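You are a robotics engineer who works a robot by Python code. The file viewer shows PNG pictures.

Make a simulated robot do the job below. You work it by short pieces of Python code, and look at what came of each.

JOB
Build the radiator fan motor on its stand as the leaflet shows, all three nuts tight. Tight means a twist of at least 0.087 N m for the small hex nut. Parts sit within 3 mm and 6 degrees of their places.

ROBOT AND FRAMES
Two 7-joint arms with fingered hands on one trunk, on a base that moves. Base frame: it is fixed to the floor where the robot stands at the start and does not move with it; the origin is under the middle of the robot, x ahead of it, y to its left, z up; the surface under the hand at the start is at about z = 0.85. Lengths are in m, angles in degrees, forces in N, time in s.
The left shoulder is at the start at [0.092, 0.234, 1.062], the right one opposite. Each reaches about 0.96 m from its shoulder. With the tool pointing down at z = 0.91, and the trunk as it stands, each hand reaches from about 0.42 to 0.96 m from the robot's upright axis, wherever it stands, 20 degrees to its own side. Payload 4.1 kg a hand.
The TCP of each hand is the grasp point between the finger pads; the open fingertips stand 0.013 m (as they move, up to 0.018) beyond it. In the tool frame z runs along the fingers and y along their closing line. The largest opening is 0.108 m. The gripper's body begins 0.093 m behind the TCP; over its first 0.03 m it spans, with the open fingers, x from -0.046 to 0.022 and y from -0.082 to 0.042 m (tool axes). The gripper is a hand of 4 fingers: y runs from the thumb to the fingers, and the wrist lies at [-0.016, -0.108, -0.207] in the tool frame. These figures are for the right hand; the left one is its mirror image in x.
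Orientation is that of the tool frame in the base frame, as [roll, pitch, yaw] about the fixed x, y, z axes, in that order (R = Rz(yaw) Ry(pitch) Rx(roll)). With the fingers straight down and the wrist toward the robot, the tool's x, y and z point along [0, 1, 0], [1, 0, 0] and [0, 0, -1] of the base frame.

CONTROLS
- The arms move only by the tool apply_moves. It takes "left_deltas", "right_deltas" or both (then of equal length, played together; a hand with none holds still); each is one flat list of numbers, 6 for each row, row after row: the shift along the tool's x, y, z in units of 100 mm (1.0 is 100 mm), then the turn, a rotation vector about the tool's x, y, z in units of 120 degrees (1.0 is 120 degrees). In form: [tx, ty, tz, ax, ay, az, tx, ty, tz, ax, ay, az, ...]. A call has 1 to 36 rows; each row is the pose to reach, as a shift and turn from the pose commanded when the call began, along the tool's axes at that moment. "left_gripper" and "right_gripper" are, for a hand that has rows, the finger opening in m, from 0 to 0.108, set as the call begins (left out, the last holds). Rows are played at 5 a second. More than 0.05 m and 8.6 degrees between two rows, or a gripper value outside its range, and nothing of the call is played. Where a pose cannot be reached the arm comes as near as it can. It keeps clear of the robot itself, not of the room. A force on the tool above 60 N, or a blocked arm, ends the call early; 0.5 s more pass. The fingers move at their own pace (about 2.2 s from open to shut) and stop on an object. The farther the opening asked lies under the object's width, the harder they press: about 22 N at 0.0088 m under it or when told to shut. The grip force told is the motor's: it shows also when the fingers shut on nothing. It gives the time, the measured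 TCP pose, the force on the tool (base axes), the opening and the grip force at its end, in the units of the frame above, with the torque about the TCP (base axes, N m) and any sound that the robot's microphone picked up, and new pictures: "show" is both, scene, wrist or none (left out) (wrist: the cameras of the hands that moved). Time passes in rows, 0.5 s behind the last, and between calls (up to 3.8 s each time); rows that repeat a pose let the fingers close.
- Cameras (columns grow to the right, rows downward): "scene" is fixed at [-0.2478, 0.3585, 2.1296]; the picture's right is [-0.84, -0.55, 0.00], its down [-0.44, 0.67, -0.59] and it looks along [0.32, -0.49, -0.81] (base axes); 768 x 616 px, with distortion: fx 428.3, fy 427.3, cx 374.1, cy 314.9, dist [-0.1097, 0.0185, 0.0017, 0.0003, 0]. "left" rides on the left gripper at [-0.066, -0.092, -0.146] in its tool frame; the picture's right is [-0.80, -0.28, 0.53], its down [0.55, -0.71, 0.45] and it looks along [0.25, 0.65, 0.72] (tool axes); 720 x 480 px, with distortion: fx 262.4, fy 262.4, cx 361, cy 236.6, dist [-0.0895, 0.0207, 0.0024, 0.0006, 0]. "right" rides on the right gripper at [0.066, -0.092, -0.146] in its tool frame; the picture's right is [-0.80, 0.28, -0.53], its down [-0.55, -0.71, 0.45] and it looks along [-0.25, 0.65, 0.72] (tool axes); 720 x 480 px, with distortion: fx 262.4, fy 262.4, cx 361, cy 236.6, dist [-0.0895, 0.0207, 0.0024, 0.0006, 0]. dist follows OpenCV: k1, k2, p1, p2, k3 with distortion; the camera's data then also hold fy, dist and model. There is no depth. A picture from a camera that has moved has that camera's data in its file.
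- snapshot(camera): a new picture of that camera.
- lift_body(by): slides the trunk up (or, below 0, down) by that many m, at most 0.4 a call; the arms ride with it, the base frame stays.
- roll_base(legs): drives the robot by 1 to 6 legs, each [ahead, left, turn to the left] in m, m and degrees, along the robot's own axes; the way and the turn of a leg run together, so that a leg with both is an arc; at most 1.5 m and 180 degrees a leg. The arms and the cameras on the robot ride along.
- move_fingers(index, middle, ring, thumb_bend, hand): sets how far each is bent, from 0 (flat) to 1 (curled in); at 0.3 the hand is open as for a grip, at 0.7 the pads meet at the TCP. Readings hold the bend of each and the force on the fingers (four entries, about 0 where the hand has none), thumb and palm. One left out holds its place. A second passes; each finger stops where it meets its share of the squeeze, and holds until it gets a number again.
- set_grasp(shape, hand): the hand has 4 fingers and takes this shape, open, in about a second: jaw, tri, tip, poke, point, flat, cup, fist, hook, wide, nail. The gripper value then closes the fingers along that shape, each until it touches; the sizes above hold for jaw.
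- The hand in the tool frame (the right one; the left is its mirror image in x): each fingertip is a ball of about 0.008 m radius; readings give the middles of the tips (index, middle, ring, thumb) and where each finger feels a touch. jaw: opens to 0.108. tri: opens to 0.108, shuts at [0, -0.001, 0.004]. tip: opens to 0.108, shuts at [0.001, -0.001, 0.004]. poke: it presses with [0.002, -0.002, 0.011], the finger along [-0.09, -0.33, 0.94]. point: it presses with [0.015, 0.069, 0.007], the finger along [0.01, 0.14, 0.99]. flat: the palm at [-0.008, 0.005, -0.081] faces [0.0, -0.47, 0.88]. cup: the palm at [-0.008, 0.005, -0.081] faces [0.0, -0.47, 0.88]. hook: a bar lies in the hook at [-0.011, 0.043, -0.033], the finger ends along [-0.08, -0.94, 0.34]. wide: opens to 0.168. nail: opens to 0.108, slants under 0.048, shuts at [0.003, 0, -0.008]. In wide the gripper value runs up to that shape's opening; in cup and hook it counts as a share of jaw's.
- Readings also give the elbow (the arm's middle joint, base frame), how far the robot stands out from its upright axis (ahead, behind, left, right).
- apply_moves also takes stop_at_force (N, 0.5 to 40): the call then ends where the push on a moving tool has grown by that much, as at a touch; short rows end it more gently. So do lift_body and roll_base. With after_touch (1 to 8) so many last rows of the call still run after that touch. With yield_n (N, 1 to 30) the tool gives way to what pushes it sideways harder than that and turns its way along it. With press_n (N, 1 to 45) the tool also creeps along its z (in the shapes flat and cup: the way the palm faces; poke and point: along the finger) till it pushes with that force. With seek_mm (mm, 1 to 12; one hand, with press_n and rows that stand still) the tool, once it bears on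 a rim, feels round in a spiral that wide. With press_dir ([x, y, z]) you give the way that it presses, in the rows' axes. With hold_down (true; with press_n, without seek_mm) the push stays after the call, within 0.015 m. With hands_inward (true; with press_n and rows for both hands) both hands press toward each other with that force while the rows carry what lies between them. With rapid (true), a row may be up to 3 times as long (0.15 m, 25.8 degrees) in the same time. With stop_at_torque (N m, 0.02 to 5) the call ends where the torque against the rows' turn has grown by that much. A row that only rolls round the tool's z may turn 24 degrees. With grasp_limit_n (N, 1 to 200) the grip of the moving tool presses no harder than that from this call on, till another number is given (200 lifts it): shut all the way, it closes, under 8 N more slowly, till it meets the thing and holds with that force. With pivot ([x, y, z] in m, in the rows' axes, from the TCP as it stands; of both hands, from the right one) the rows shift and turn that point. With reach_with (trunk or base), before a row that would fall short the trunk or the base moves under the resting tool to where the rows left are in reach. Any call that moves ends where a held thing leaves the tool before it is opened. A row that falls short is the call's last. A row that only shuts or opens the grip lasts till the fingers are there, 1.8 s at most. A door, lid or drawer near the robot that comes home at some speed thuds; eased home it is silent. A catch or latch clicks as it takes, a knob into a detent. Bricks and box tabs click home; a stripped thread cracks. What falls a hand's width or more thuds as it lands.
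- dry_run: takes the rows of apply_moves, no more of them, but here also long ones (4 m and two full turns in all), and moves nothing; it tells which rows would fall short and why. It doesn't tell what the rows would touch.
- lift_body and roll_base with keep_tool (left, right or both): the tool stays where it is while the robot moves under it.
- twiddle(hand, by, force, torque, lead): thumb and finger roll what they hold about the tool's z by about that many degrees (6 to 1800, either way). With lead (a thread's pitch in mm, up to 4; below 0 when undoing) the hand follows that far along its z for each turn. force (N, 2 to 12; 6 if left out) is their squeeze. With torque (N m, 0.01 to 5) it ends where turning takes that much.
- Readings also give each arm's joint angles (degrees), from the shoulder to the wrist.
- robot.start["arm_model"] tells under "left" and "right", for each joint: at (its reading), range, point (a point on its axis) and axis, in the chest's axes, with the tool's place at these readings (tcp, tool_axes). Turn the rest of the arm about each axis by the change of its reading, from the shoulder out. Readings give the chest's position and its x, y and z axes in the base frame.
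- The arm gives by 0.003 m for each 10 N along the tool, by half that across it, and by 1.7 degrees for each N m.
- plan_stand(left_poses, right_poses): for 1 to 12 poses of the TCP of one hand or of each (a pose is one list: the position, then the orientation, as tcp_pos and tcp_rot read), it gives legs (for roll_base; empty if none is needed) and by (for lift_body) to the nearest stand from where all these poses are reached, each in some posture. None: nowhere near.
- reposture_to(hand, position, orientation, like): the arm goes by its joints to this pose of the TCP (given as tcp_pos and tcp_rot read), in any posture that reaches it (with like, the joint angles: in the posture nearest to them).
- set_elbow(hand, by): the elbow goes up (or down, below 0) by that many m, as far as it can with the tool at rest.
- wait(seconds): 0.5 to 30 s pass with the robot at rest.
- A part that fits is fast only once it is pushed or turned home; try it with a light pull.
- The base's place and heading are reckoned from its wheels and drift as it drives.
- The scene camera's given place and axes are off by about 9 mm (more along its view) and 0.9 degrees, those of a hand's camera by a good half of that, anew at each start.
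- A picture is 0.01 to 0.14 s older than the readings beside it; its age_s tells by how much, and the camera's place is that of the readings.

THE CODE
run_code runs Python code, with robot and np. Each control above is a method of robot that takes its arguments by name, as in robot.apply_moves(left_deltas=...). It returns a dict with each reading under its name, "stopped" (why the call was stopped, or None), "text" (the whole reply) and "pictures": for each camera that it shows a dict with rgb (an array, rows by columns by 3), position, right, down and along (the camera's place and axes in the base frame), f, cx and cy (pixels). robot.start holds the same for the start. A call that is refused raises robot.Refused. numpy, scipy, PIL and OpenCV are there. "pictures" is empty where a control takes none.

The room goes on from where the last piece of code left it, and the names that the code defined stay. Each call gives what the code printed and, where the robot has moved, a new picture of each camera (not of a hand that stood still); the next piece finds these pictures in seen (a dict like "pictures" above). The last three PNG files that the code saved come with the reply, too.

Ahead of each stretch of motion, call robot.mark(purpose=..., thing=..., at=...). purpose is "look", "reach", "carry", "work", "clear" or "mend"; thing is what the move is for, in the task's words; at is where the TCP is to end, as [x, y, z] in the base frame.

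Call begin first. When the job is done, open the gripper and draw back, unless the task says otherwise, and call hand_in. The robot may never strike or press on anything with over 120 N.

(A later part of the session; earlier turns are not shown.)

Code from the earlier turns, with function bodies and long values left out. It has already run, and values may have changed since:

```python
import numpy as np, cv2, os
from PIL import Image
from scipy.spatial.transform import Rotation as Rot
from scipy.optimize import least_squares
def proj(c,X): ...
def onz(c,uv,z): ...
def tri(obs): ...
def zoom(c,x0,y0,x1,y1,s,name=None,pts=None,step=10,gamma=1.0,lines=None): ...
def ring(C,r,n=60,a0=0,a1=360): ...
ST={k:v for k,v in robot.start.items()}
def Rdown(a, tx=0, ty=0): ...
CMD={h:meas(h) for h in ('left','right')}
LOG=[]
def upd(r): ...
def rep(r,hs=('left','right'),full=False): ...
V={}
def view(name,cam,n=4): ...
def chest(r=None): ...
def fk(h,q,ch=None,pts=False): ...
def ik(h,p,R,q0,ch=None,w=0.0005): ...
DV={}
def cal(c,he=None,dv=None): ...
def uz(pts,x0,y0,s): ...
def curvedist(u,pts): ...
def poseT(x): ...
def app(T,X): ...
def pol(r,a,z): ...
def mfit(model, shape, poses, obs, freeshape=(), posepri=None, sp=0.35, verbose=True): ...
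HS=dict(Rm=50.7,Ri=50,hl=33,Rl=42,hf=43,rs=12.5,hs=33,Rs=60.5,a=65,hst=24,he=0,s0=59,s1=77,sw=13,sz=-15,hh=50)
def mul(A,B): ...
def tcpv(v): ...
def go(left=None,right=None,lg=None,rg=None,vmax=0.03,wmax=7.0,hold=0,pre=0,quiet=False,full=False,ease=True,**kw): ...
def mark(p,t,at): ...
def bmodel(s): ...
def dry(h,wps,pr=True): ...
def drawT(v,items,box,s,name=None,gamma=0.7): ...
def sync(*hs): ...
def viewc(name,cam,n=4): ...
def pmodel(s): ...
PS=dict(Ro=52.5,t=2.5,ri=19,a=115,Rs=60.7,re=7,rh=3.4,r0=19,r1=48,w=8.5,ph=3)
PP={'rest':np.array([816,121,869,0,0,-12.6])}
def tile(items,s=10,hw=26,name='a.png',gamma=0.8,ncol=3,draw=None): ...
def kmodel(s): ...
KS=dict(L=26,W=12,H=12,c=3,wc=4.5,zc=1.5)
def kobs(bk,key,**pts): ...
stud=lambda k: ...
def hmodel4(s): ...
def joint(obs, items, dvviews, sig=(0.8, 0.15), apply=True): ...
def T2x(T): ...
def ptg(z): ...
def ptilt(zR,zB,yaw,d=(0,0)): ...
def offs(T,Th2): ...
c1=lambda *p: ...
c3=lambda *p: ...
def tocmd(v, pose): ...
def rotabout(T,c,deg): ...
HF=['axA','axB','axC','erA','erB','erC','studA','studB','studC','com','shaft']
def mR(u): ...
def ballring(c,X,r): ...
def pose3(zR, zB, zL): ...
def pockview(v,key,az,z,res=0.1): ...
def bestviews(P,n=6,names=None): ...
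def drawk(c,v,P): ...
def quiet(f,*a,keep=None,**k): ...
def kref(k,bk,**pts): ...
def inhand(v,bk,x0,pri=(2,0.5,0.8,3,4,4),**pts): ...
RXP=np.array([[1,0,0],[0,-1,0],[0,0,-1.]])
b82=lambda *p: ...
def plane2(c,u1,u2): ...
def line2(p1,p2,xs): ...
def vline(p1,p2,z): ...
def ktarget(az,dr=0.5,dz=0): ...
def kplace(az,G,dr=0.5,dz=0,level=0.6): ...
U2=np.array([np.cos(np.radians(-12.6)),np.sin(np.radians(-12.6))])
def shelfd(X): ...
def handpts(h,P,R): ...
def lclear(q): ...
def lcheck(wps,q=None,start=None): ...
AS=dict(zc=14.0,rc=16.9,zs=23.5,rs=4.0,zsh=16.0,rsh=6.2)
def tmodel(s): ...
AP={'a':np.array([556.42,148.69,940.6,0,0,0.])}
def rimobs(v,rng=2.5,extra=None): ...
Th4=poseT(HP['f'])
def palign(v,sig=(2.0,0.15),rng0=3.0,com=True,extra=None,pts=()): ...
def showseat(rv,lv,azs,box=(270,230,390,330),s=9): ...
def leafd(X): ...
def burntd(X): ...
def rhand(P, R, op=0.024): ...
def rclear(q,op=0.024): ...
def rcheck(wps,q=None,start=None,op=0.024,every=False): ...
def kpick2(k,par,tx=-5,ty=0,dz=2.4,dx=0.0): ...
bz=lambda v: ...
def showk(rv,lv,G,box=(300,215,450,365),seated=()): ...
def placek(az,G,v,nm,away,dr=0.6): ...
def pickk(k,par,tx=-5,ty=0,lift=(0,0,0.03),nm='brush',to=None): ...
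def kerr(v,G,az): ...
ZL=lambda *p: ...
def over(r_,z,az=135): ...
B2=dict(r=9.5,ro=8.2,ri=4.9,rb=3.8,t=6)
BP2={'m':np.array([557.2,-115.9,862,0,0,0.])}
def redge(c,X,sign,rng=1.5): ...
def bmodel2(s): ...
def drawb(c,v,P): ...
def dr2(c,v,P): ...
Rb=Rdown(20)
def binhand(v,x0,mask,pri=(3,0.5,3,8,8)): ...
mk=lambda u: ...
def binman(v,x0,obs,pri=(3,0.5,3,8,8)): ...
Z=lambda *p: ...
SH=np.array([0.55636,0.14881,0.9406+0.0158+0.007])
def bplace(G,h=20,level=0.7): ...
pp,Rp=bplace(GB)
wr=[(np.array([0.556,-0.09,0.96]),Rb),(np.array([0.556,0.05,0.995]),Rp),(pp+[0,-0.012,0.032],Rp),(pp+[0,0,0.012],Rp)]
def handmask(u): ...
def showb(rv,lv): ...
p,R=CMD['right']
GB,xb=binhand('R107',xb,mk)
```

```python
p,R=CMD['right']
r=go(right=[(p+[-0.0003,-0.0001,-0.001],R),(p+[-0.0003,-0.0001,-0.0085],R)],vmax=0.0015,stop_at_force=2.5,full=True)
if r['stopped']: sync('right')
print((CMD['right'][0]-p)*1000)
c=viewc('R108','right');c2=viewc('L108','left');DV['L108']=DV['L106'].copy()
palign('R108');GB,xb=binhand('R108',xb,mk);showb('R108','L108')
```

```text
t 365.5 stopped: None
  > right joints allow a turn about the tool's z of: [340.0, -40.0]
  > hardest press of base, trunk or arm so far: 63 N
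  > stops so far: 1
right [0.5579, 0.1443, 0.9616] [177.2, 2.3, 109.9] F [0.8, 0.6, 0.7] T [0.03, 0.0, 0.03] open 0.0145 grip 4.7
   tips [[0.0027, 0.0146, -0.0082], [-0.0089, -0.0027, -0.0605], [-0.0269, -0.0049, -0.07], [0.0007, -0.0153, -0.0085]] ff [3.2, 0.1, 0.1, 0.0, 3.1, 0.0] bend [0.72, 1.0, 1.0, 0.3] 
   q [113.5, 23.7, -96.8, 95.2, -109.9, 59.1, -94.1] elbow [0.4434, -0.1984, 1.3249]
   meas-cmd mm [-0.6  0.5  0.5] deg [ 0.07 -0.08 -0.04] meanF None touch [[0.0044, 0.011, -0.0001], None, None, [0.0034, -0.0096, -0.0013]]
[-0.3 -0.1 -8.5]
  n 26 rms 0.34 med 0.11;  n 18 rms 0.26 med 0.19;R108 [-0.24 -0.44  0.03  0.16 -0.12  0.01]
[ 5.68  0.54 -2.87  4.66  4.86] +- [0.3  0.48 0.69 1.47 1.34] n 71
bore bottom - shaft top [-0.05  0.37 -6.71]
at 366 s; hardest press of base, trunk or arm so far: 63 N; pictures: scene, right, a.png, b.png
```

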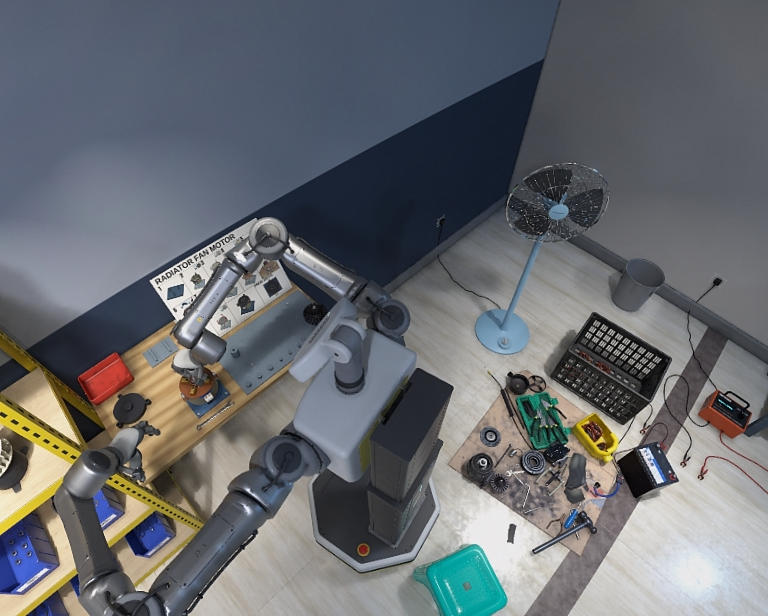

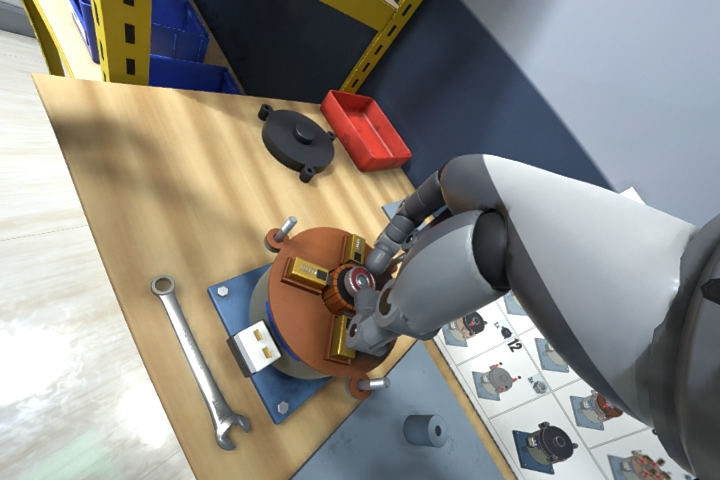

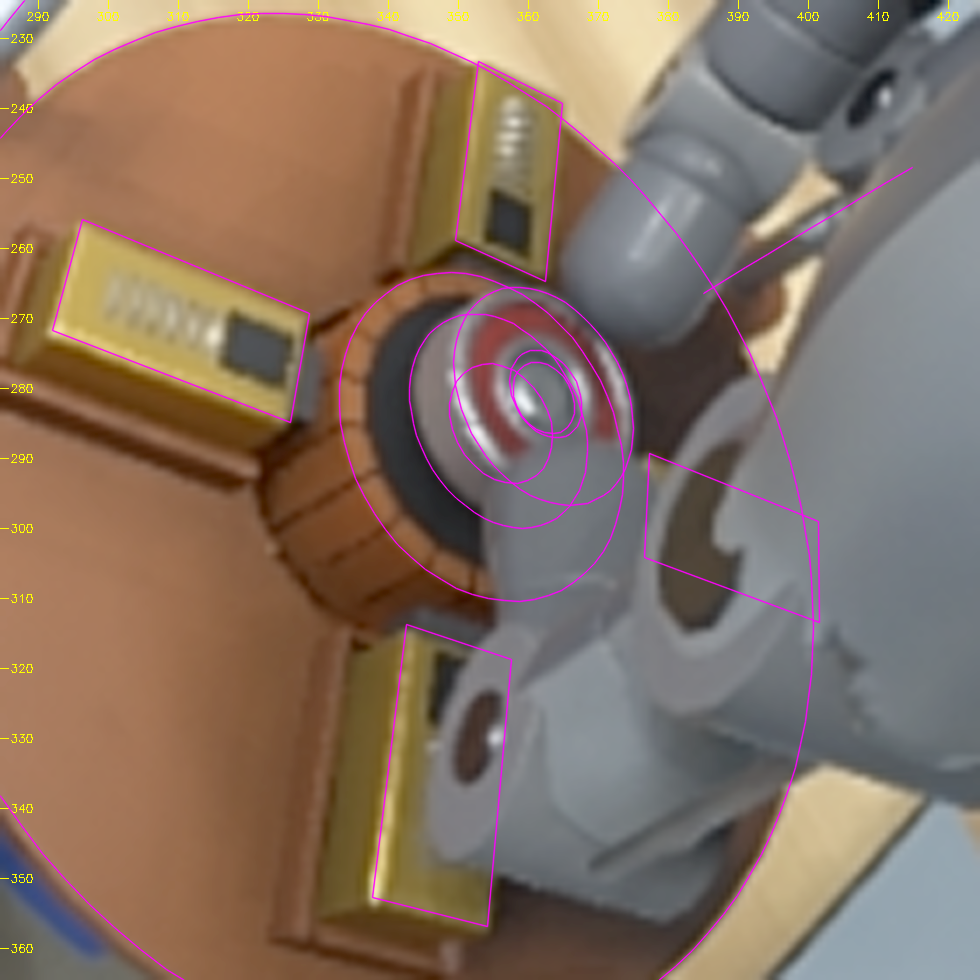

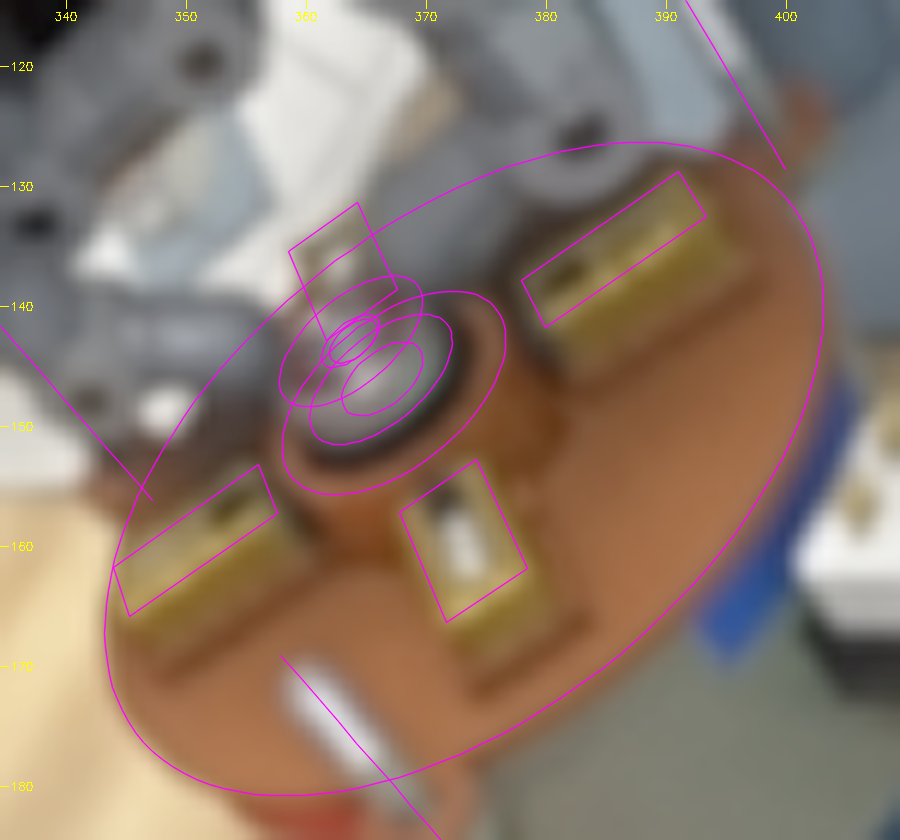

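```python
CC=np.array([0.7296,0.3291,0.868])
print(bestviews(CC,16))
vs=['R108','R102','R95','R84','R89','R79']
bk=tile([(v,CC) for v in vs],s=4,hw=56,name='a.png',gamma=0.55)
```

```text
[(np.float64(0.291), 'L3', [412, 165], False), (np.float64(0.302), 'L4', [418, 175], False), (np.float64(0.306), 'R32', [55, 164], True), (np.float64(0.308), 'R33', [61, 165], True), (np.float64(0.308), 'R33r', [61, 165], True), (np.float64(0.32), 'R26', [241, 56], False), (np.float64(0.32), 'R26r', [241, 56], False), (np.float64(0.321), 'R25', [239, 56], False), (np.float64(0.322), 'L2', [426, 189], True), (np.float64(0.323), 'R16', [205, 75], False), (np.float64(0.325), 'R15', [207, 79], False), (np.float64(0.328), 'R31', [68, 185], True), (np.float64(0.328), 'R31r', [68, 185], True), (np.float64(0.334), 'R24', [238, 73], False), (np.float64(0.351), 'R14', [200, 110], True), (np.float64(0.355), 'L83', [349, 334], False)]
at 366 s; hardest press of base, trunk or arm so far: 63 N; pictures: a.png
```

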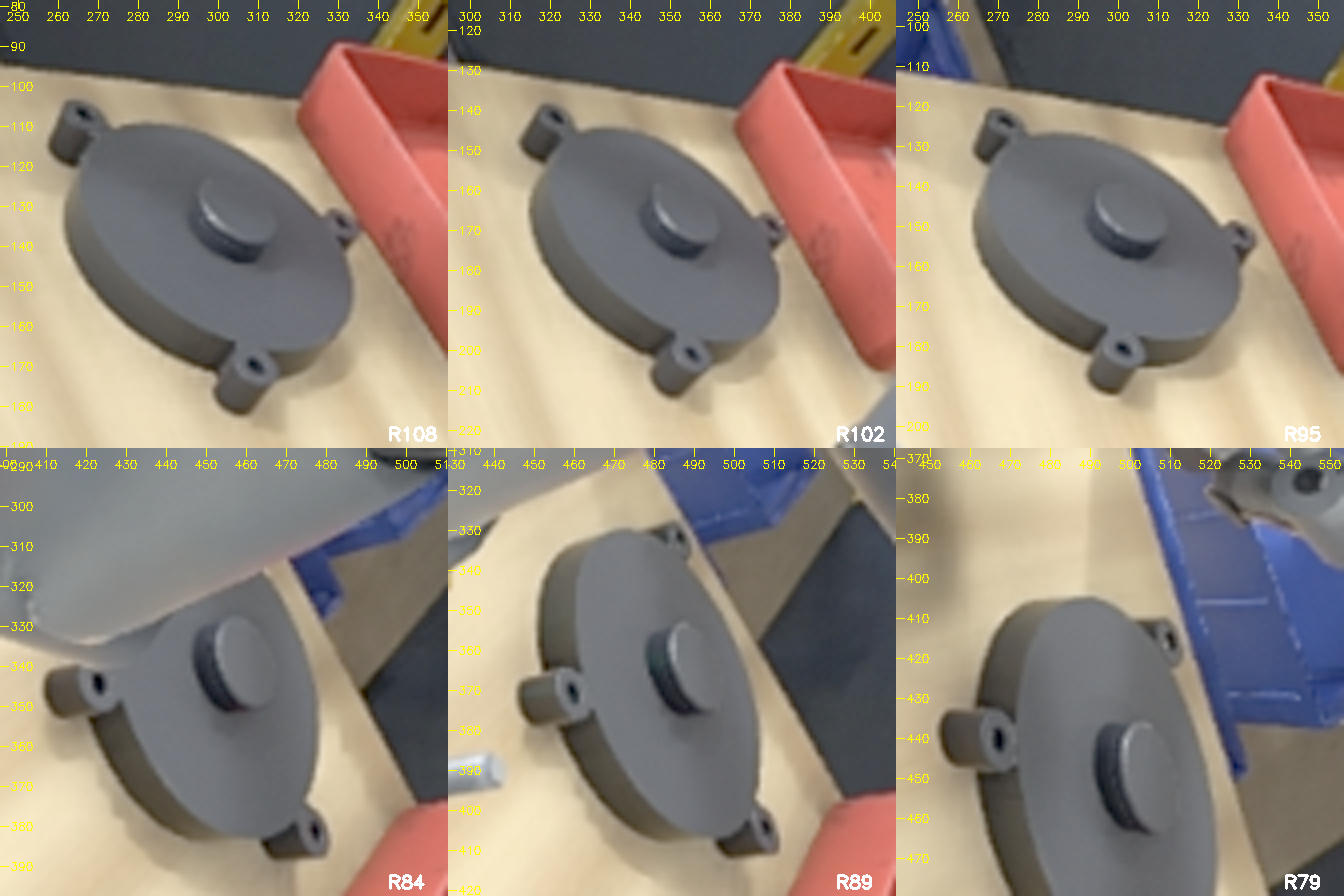

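```python
CS=dict(R=53.5,hs=14.5,he=14.5,re=7.0,rb=14.0,hb=25.0,hb0=18.5,rh=3.4)
def cmodel(s):
    M={'bot':ring((0,0,0),s['R'],120),'top':ring((0,0,s['hs']),s['R'],120),'boss':ring((0,0,s['hb']),s['rb'],48),'boss0':ring((0,0,s['hb0']),s['rb'],48),'c':np.array([0,0,s['hb']])}
    for k,a in (('C',0),('B',115),('A',-115)):
        M['h'+k]=pol(60.7,a,s['he']);M['hb'+k]=pol(60.7,a,0);M['e'+k]=ring(M['h'+k],s['re'],30);M['eb'+k]=ring(M['hb'+k],s['re'],30);M['eh'+k]=ring(M['h'+k],s['rh'],20)
    return M
CP={'t':np.array([729.6,329.1,852,0,0,-7.9])}
ob=kobs(bk,'t',hB=[(82,116),(552,117),(1003,121),(677,537),(1168,638)],hC=[(341,224),(773,227),(1241,236),(315,831),(766,830)],hA=[(256,366),(690,353),(1124,350),(99,683),(573,691),(999,737)],c=[(238,211),(686,209),(1131,213),(243,661),(696,666),(1146,778)],
 bot=[(66,232),(100,305),(160,350),(205,371),(531,215),(570,300),(635,350),(973,213),(1010,300),(1080,354),(1170,366),(105,760),(150,818),(538,620),(560,740),(620,820),(978,690),(990,820)],
 top=[(150,123),(240,150),(310,210),(354,280),(620,130),(720,190),(778,280),(1070,134),(1170,180),(1240,270),(319,700),(300,620),(759,720),(720,600),(1190,720),(1130,615),(1020,700),(1030,830),(140,740),(190,805),(578,620),(610,750)],
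 ebA=[(218,390),(238,413),(652,378),(668,396),(1088,375),(1108,393),(44,688),(519,700),(941,735)],ebB=[(49,143),(521,135),(974,143)],boss=[(272,232),(200,185),(719,228),(1165,228),(1098,185),(225,618),(265,705),(676,626),(1128,724),(1158,835)],
 boss0=[(192,215),(225,256),(642,212),(675,252),(1088,215),(1120,255),(194,665),(648,670),(1095,775)])
mfit(cmodel,CS,CP,ob,freeshape=('R','hs','he','re','rb','hb','hb0'),posepri={'t':(CP['t'],(5,5,0.7,0.05,0.05,5))},sp=0.6,verbose=False)
CF=['bot','top','boss','boss0','eA','eB','eC','ebA','ebB','ebC','ehA','ehB','ehC']
def drawc(c,v,P): M=cmodel(CS);return [proj(c,app(poseT(CP['t']),M[f]/1000)) for f in CF]
tile([(v,CC) for v in vs],s=4,hw=56,name='a.png',gamma=0.55,draw=drawc);
```

```text
{'R': '51.67+-0.27', 'hs': '16.84+-0.45', 'he': '16.47+-0.43', 're': '6.79+-0.36', 'rb': '14.43+-0.27', 'hb': '26.93+-0.50', 'hb0': '17.78+-0.57'}
t [726.91 328.36 851.27  -0.     0.02  -7.77] +- [0.32 0.3  0.41 0.05 0.05 0.21]
at 366 s; hardest press of base, trunk or arm so far: 63 N; pictures: a.png
```

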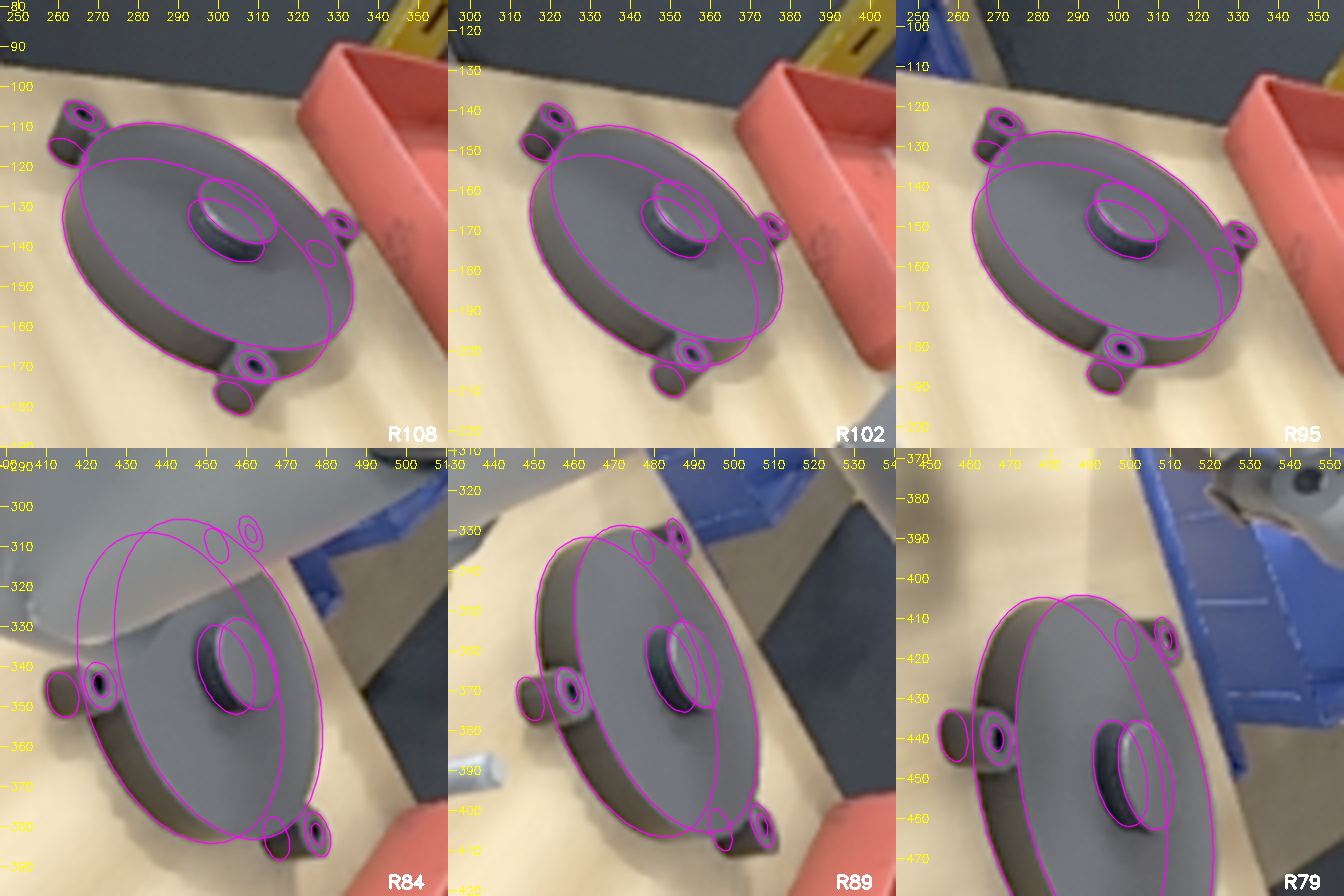

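```python
q=np.array(ST['left_joint angles'],float)
for d in np.linspace(0,1,5)[1:]:
    q,e=ik('left',CMD['left'][0]-d*np.array([0.03,0.14,0]),CMD['left'][1],q);print(np.round(q),round(e,2),np.round(fk('left',q,pts=True)[2][3]+d*np.array([0.03,0.14,0]),2))
dry('left',[(CMD['left'][0]-np.array([0.03,0.14,0]),CMD['left'][1])])
for dy in (0.10,0.12,0.14,0.16):
    sh_=np.array([0.218,0.976,0])*dy;q=np.array(ST['right_joint angles'],float)
    for pos in ((0.65,0.25,1.0),(0.727,0.328,0.97),(0.727,0.328,0.85)):
        q,e=ik('right',np.array(pos)-sh_,Rdown(33),q)
    print(dy,np.round(q),round(e,2));dry('right',[(np.array(pos)-sh_,Rdown(33)) for pos in ((0.6,0.2,1.0),(0.727,0.328,0.97),(0.727,0.328,0.85))])
print([ (l.get('left_opening'),l.get('left_fingertips'),l.get('left_touch'),l.get('left_finger forces'),l.get('left_gripper_force')) for l in LOG if isinstance(l,dict) and l.get('left_shape')=='wide'][:9])
tr=[tri([(cal('R108'),u1),(cal('R89'),u2)]) for u1,u2 in []]
Image.fromarray(np.hstack([zoom(V['R108'],310,80,430,190,5),zoom(V['R89'],480,370,600,480,5)])).save('a.png')
```

```text
[ 118.  113. -123.  119.  -56.   49.  141.] 0.0 [0.09 0.64 1.27]
[ 119.  111. -122.  124.  -60.   47.  148.] 0.0 [0.11 0.67 1.28]
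[ 120.  108. -122.  128.  -63.   44.  157.] 0.0 [0.14 0.7  1.29]
[ 121.  103. -121.  131.  -68.   41.  166.] 0.0 [0.17 0.73 1.3 ]
every row is in reach
0.1 [  92.    4.  -91.   41.  -95.   43. -151.] 0.0
every row is in reach
0.12 [  92.    8.  -92.   47.  -97.   42. -147.] 0.0
every row is in reach
0.14 [  92.   11.  -93.   53.  -98.   41. -144.] 0.0
every row is in reach
0.16 [  93.   15.  -94.   58.  -99.   41. -141.] 0.0
every row is in reach
[(0.1641, [[-0.0092, 0.0899, -0.0167], [0.0099, 0.0894, -0.0167], [0.0284, 0.0892, -0.0205], [0.0101, -0.0897, -0.0166]], None, [0.0, 0.0, 0.0, 0.0, 0.1, 0.0], 0.1), (0.1392, [[-0.0095, 0.0787, -0.0054], [0.0108, 0.0783, -0.0057], [0.0282, 0.0792, -0.0106], [0.0094, -0.0765, -0.0061]], None, [0.1, 0.1, 0.1, 0.0, 0.0, 0.0], 0.1), (0.1392, [[-0.0095, 0.0787, -0.0054], [0.0108, 0.0783, -0.0057], [0.0282, 0.0792, -0.0106], [0.0094, -0.0765, -0.0061]], None, [0.0, 0.1, 0.0, 0.1, 0.0, 0.0], 0.1), (0.1392, [[-0.0095, 0.0787, -0.0054], [0.0108, 0.0783, -0.0057], [0.0282, 0.0792, -0.0106], [0.0094, -0.0765, -0.0061]], None, [0.0, 0.1, 0.1, 0.1, 0.0, 0.0], 0.0), (0.1038, [[-0.0091, 0.0567, 0.0051], [0.0104, 0.058, 0.005], [0.0275, 0.0546, 0.0006], [0.0067, -0.0581, 0.0033]], [[-0.007, 0.0489, -0.0043], [0.0092, 0.0515, 0.0054], [0.0275, 0.0507, 0.0006], [0.0065, -0.0507, -0.0059]], [16.7, 5.3, 2.5, 0.0, 20.8, 0.0], 21.9), (0.1038, [[-0.0095, 0.0558, 0.0045], [0.0104, 0.058, 0.005], [0.0275, 0.0546, 0.0006], [0.0067, -0.0581, 0.0033]], [[-0.0087, 0.0494, -0.0028], [0.0095, 0.0522, 0.0039], [0.0263, 0.0496, 0.0003], [0.0074, -0.0516, -0.0052]], [12.2, 5.5, 2.9, 0.1, 20.3, 0.1], 22.1), (0.1027, [[-0.0095, 0.0558, 0.0045], [0.0098, 0.0571, 0.0053], [0.0262, 0.0547, 0.0006], [0.0067, -0.0581, 0.0033]], [[-0.0081, 0.0483, -0.0022], [0.0088, 0.0531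, 0.0054], [0.0266, 0.0499, 0.0004], [0.0065, -0.0512, -0.0051]], [12.9, 5.6, 2.9, 0.0, 21.2, 0.0], 22.0), (0.1027, [[-0.0095, 0.0558, 0.0045], [0.0096, 0.0559, 0.0054], [0.0262, 0.0547, 0.0006], [0.0067, -0.0581, 0.0033]], [[-0.0078, 0.0484, -0.0027], [0.0096, 0.0519, 0.0044], [0.0256, 0.0501, 0.0007], [0.0073, -0.051, -0.0047]], [12.7, 5.9, 2.9, 0.1, 21.3, 0.0], 22.3), (0.1029, [[-0.0095, 0.0558, 0.0045], [0.0102, 0.0571, 0.0048], [0.0273, 0.0554, -0.0002], [0.0067, -0.0581, 0.0033]], [[-0.0077, 0.0484, -0.0029], [0.009, 0.0515, 0.0053], [0.0265, 0.0491, 0.0001], [0.0067, -0.0517, -0.0064]], [13.0, 5.4, 2.7, 0.0, 20.8, 0.1], 21.5)]
at 366 s; hardest press of base, trunk or arm so far: 63 N; pictures: scene, a.png
```

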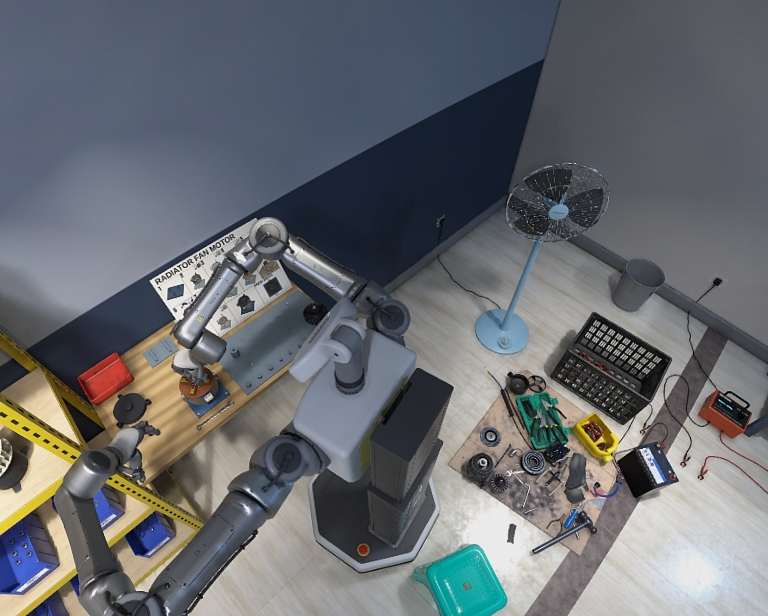

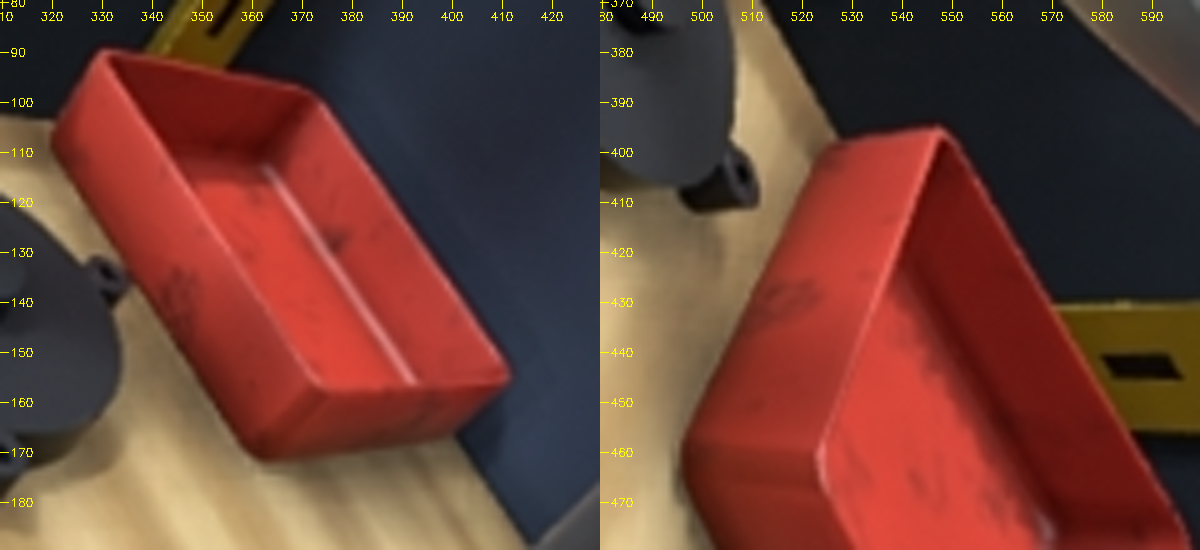

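```python
for u1,u2 in (((330.5,89.7),(547.5,394.7)),((373.5,157.5),(523.5,462))):
    X,e=tri([(cal('R108'),u1),(cal('R89'),u2)]);print(X,np.round(e,1),'U',X[:2]@U2)
for u in ((320,107),(338,138),(359,169)): X=onz(cal('R108'),np.array(u,float),0.8515);print(X,'U',X[:2]@U2)
print('cover U',CP['t'][:2]@U2/1000)
print([ (l.get('left_opening'),l.get('left_fingertips')) for l in LOG if isinstance(l,dict) and l.get('left_shape')=='wide' and 0.108<l.get('left_opening')<0.135][:4])
print([ (l.get('right_opening'),l.get('right_fingertips')) for l in LOG if isinstance(l,dict) and l.get('right_shape')=='wide'][:4])
```

```text
[0.8359 0.387  0.8919] [[-0.1  0.2]
 [ 0.3  0. ]] U 0.7313391033432535
[0.8046 0.2493 0.8904] [[ 0.4 -0.6]
 [-1.  -0.2]] U 0.730801965765282
[0.8425 0.39   0.8515] U 0.737130009022249
[0.8217 0.3206 0.8515] U 0.7319801797892418
[0.8098 0.2548 0.8515] U 0.7347293644690357
cover U 0.6377726170009328
[(0.1285, [[-0.0088, 0.0706, -0.0026], [0.0091, 0.072, -0.0019], [0.0277, 0.0716, -0.0045], [0.009, -0.0712, -0.0037]]), (0.1328, [[-0.0084, 0.0728, -0.0038], [0.01, 0.0727, -0.0021], [0.0274, 0.0735, -0.0067], [0.0088, -0.072, -0.0035]]), (0.1273, [[-0.0088, 0.0695, -0.0025], [0.0094, 0.0704, -0.0007], [0.0274, 0.0717, -0.0053], [0.008, -0.0703, -0.0034]]), (0.1252, [[-0.009, 0.0705, -0.0009], [0.0098, 0.0708, -0.001], [0.0284, 0.071, -0.0051], [0.0076, -0.0695, -0.0029]])]
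[]
at 366 s; hardest press of base, trunk or arm so far: 63 N; pictures: none, as the robot has not moved
```

```python
p,R=CMD['right']
r=go(right=[(p+[0,0,-0.0012],R)],vmax=0.001,ease=False)
p,R=CMD['right'];mark('clear','bearing',p+[0.002,0.004,0.045])
r=go(right=[(p+[0,0,0.015],R),(p+[0.002,0.004,0.045],Rdown(25))],rg=0.034,pre=2,vmax=0.015)
c=viewc('R109','right');c2=viewc('L109','left');DV['L109']=DV['L106'].copy();palign('R109')
BP2['in']=np.r_[SH*1000,0,0,0]
it=[(pmodel,PS,poseT(PP['in']),['out']),(tmodel,AS,poseT(AP['a']),['com','stop']),(bmodel,B2,poseT(BP2['in']),['o','b','ob'])]+[(kmodel,KS,ktarget(a,0.1),['top']) for a in (45,135,225,315)]
drawT('R109',it,(265,240,395,370),8,'a.png');drawT('L109',it,(335,115,410,185),12,'b.png');
```

```text
t 366.0 stopped: None
  > right joints allow a turn about the tool's z of: [340.0, -50.0]
  > hardest press of base, trunk or arm so far: 63 N
  > stops so far: 1
right [0.5574, 0.1443, 0.9613] [177.2, 2.3, 109.9] F [0.9, -0.4, 1.9] T [-0.01, 0.02, -0.01] open 0.0149 grip 5.0
   meas-cmd mm [-1.1  0.5  1.4] deg [ 0.07 -0.08 -0.04] meanF None touch [[0.0044, 0.0117, -0.0007], None, None, [0.0048, -0.0105, -0.0005]]
t 368.7 stopped: None
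  > right joints allow a turn about the tool's z of: [140.0, -40.0]
  > hardest press of base, trunk or arm so far: 63 N
  > stops so far: 1
right [0.5596, 0.1486, 1.0053] [-180.0, -0.1, 114.8] F [-0.4, -0.5, -0.3] T [0.02, -0.03, 0.02] open 0.0349 grip 0.1
   meas-cmd mm [-0.9  0.8  0.4] deg [ 0.09  0.04 -0.2 ] meanF None touch None
  n 32 rms 0.14 med 0.10;  n 46 rms 0.19 med 0.10;R109 [ 0.26 -0.24 -0.05  0.06 -0.05  0.  ]
at 369 s; hardest press of base, trunk or arm so far: 63 N; pictures: scene, right, a.png, b.png
```

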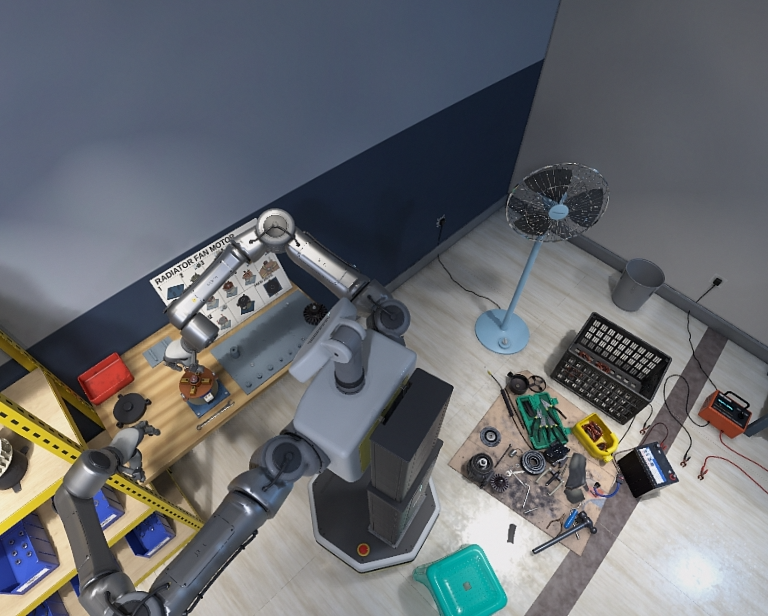

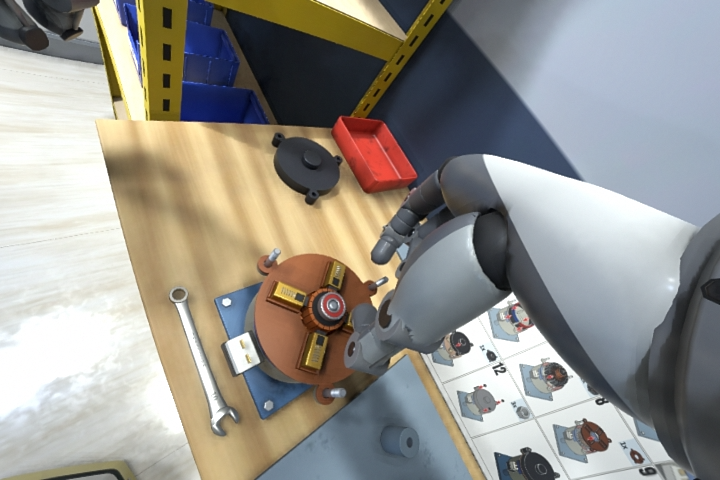

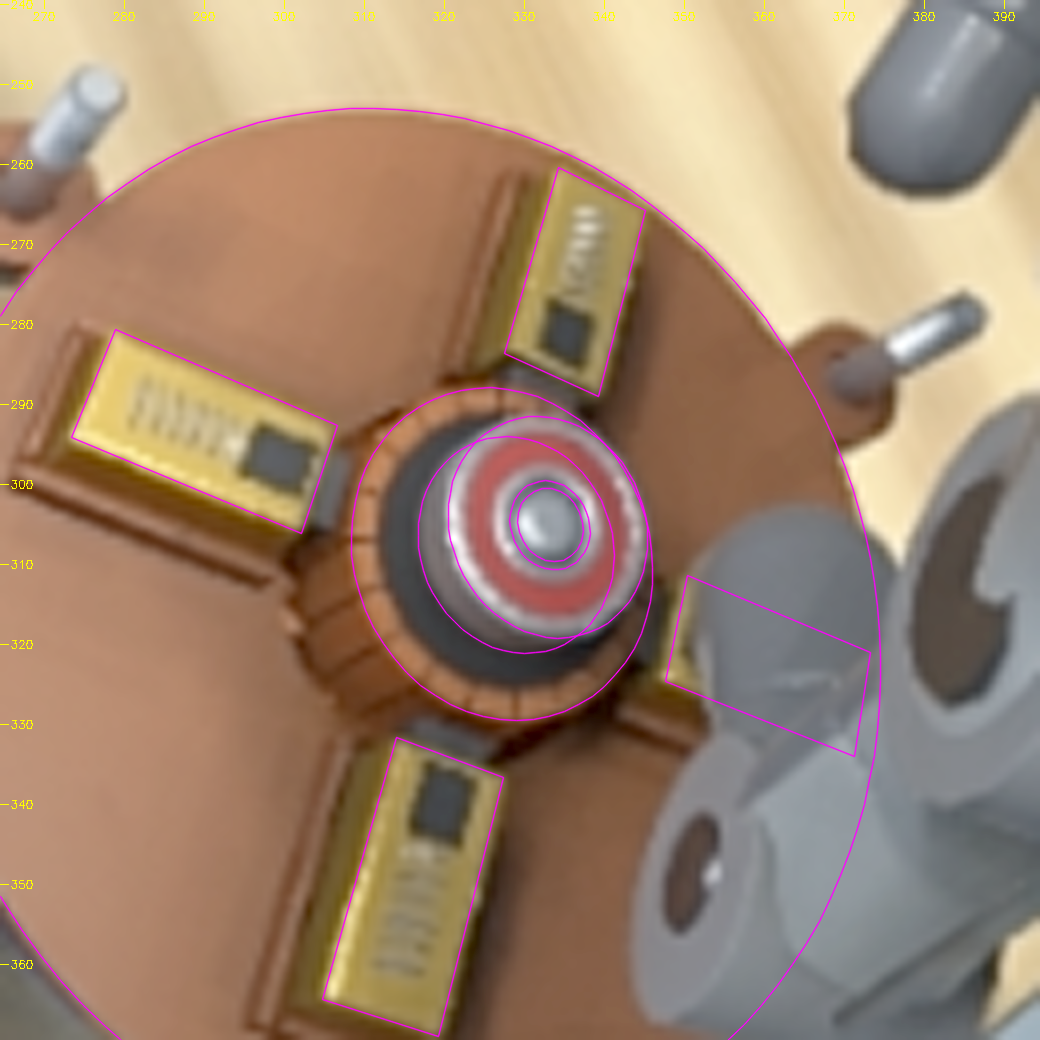

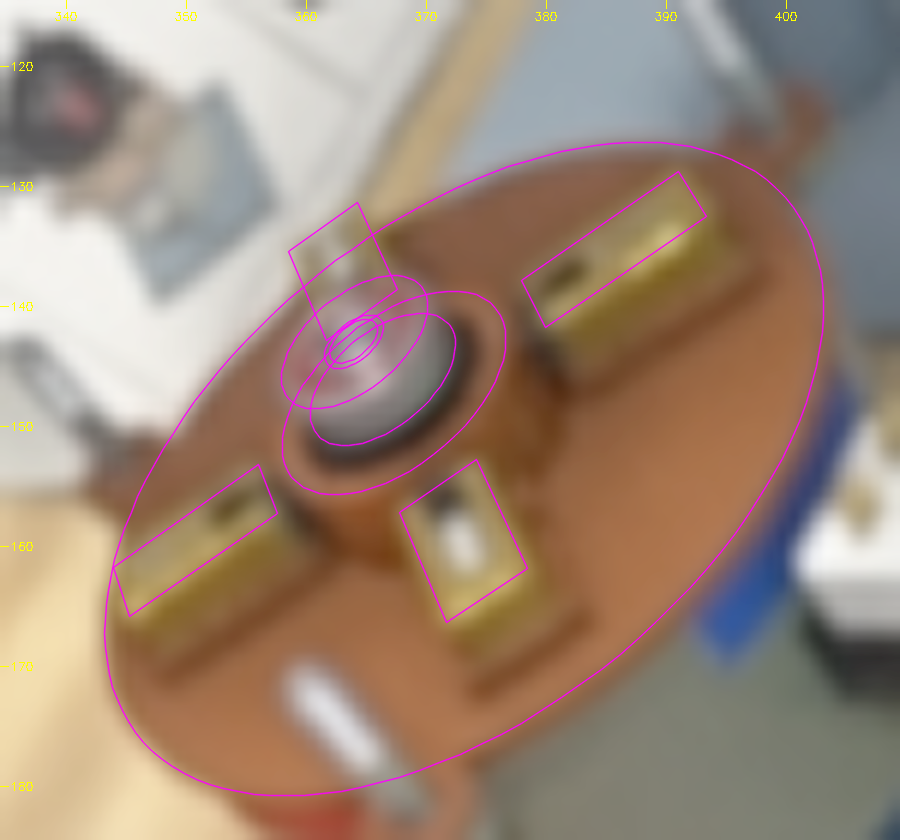

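```python
import inspect
c=view('S110','scene')
from PIL import Image
Image.fromarray(c['rgb'].astype(np.uint8)).resize((1536,1232),Image.LANCZOS).save('s110.png')
```

```text
at 369 s; hardest press of base, trunk or arm so far: 63 N; pictures: s110.png
```

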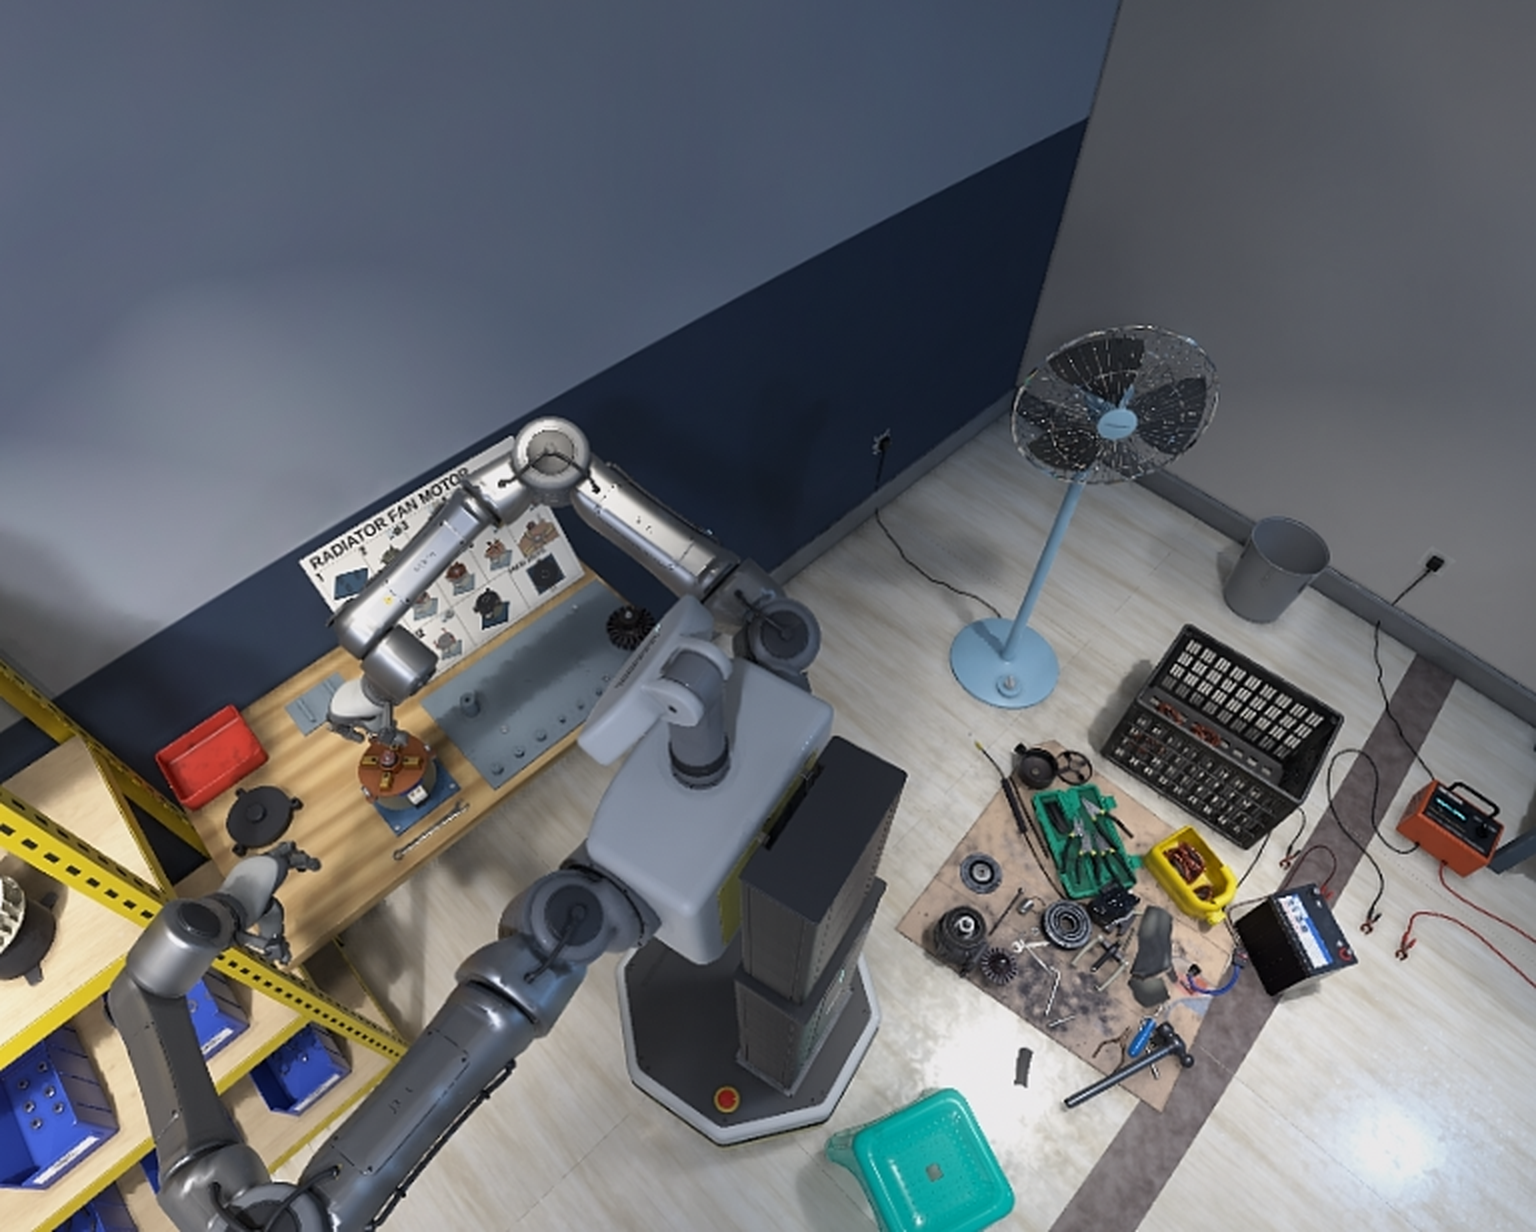

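```python
cp,cR=chest()
q=np.array(ST['left_joint angles'],float)
for s in np.linspace(0,1,5):
    ch=(cp+s*np.array([0.027,0.122,0]),cR)
    q,e=ik('left',*CMD['left'],q,ch=ch);P,RR,J,A=fk('left',q,ch,pts=True)
    cl=min(shelfd(np.linspace(J[3],J[4],4)).min()-0.08,shelfd(np.linspace(J[4],J[5],12)).min()-0.075,shelfd(np.linspace(J[5],J[6],3)).min()-0.06,shelfd(handpts('left',P,RR)).min())
    print(s,np.round(q),'err %.1f clear %.3f'%(e,cl),'elbow',np.round(J[3],2),'wrist',np.round(J[5],2))
JL=J
for p in [(0.675,0.195,0.99)]:
    dry('right',[(p,Rdown(34.5))])
    q,e=ik('right',np.array(p),Rdown(34.5),ST['right_joint angles']);P,RR,J,A=fk('right',q,pts=True);print(np.round(q),e,np.round(J,2))
    H=handpts('right',P+np.array([0.027,0.122,0]),RR);print('shelf',shelfd(H).min(),'left hand',np.linalg.norm(H[:,None]-handpts('left',*CMD['left'])[None],axis=2).min())
dry('right',[((0.675,0.195,0.99),Rdown(34.5)),((0.704,0.2,0.862),Rdown(34.5)),((0.704,0.2,1.0),Rdown(34.5)),((0.533,0.02,1.0),Rdown(30)),((0.533,0.02,0.95),Rdown(30))])
```

```text
0.0 [ 118.  115. -124.  115.  -53.   52.  134.] err 0.0 clear 0.109 elbow [0.08 0.61 1.27] wrist [0.39 0.49 1.25]
0.25 [ 118.  113. -123.  119.  -56.   50.  140.] err 0.0 clear 0.109 elbow [0.09 0.64 1.27] wrist [0.39 0.49 1.25]
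0.5 [ 119.  112. -122.  123.  -59.   47.  146.] err 0.0 clear 0.109 elbow [0.11 0.66 1.28] wrist [0.39 0.49 1.25]
0.75 [ 120.  109. -122.  126.  -62.   45.  154.] err 0.0 clear 0.109 elbow [0.13 0.69 1.28] wrist [0.39 0.49 1.25]
1.0 [ 121.  106. -121.  130.  -65.   42.  161.] err 0.0 clear 0.109 elbow [0.15 0.72 1.29] wrist [0.39 0.49 1.25]
every row is in reach
[ 103.   18.  -88.   61.  -92.   51. -145.] 0.001627382017952325 [[ 0.07 -0.16  1.15]
 [ 0.09 -0.23  1.17]
 [ 0.2  -0.22  1.2 ]
 [ 0.46 -0.18  1.25]
 [ 0.54 -0.1   1.25]
 [ 0.6   0.12  1.2 ]
 [ 0.62  0.14  1.15]]
shelf 0.082431080999499 left hand 0.07043524080909785
every row is in reach
at 369 s; hardest press of base, trunk or arm so far: 63 N; pictures: scene
```

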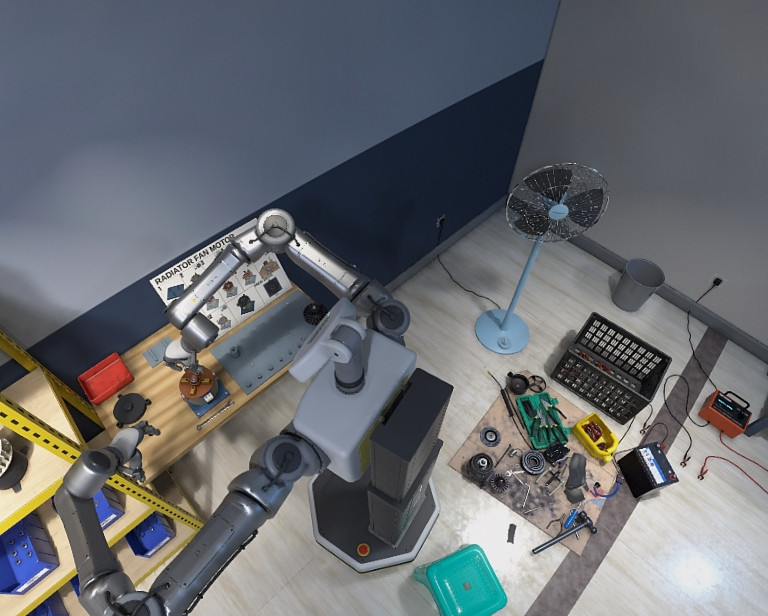

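```python
mark('reach','black cover',(0.731,0.322,0.865))
r=upd(robot.set_grasp(shape='wide',hand='right'));rep(r,('right',),True)
r=go(right=[((0.675,0.195,0.995),Rdown(34.5))],rg=0.125,grasp_limit_n=20,full=True)
r=upd(robot.roll_base(legs=[[0.027,0.122,0]],keep_tool='left'));rep(r,full=True)
print(ST['robot x, y, heading'],ST['chest position'])
```

```text
t 369.6 stopped: None
  > hardest press of base, trunk or arm so far: 63 N
  > stops so far: 1
right [0.5593, 0.1486, 1.0055] [179.9, -0.2, 114.8] F [0.4, 0.2, 0.1] T [-0.01, -0.02, 0.03] open 0.1504 grip 0.0
   tips [[0.0083, 0.0901, -0.0182], [-0.0105, 0.0879, -0.0168], [-0.0291, 0.0814, -0.016], [-0.0085, -0.0749, -0.0054]] ff [0.1, 0.0, 0.0, 0.0, 0.1, 0.0] bend [0.13, 0.16, 0.17, 0.0] 
   q [113.7, 27.9, -93.1, 92.8, -101.0, 56.4, -107.3] elbow [0.4402, -0.2237, 1.3353]
t 371.4 stopped: None
  > right joints allow a turn about the tool's z of: [80.0, -10.0]
  > hardest press of base, trunk or arm so far: 63 N
  > stops so far: 1
right [0.6739, 0.1951, 0.9956] [-179.8, 0.2, 124.6] F [0.0, 0.4, 0.3] T [0.0, -0.01, 0.01] open 0.1316 grip 0.1
   tips [[0.0083, 0.0695, -0.0012], [-0.01, 0.0703, -0.0013], [-0.028, 0.0706, -0.0049], [-0.0094, -0.0739, -0.0044]] ff [0.1, 0.1, 0.0, 0.0, 0.0, 0.1] bend [0.27, 0.26, 0.25, 0.01] 
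   q [104.3, 18.9, -88.9, 62.3, -90.6, 50.7, -144.5] elbow [0.463, -0.1834, 1.2586]
   meas-cmd mm [-1.1  0.1  0.6] deg [-0.28  0.05  0.1 ] meanF None touch None
t 374.7 stopped: None
  > hardest press of base, trunk or arm so far: 63 N
  > stops so far: 1
left [0.4389, 0.3865, 1.0408] [-179.9, 0.1, 37.8] F [-0.6, 0.9, -0.6] T [-0.01, -0.02, 0.04] open 0.1022 grip 0.0
   tips [[-0.0101, 0.0607, 0.0044], [0.0087, 0.0605, 0.0041], [0.0267, -0.0083, -0.0592], [0.0075, -0.0609, 0.0025]] ff [0.0, 0.1, 0.0, 0.0, 0.0, 0.1] bend [0.31, 0.3, 0.95, 0.32] 
   q [117.1, 106.9, -116.5, 130.6, -65.5, 43.6, 162.0] elbow [0.1512, 0.7153, 1.292]
right [0.7018, 0.3133, 0.994] [180.0, 0.1, 124.4] F [-0.1, 0.4, 0.9] T [0.02, 0.0, 0.0] open 0.124 grip 0.1
   tips [[0.0083, 0.0695, -0.0012], [-0.0102, 0.0702, -0.001], [-0.028, 0.0706, -0.0049], [-0.0076, -0.069, -0.0033]] ff [0.0, 0.0, 0.0, 0.0, 0.0, 0.0] bend [0.27, 0.26, 0.25, 0.08] 
   q [104.4, 19.0, -89.0, 62.5, -90.9, 50.6, -144.1] elbow [0.4877, -0.0622, 1.2593]
[0.0289, 0.1181, 0.1] [0.0314, 0.1208, 1.1486]
at 375 s; hardest press of base, trunk or arm so far: 63 N; pictures: scene, right
```

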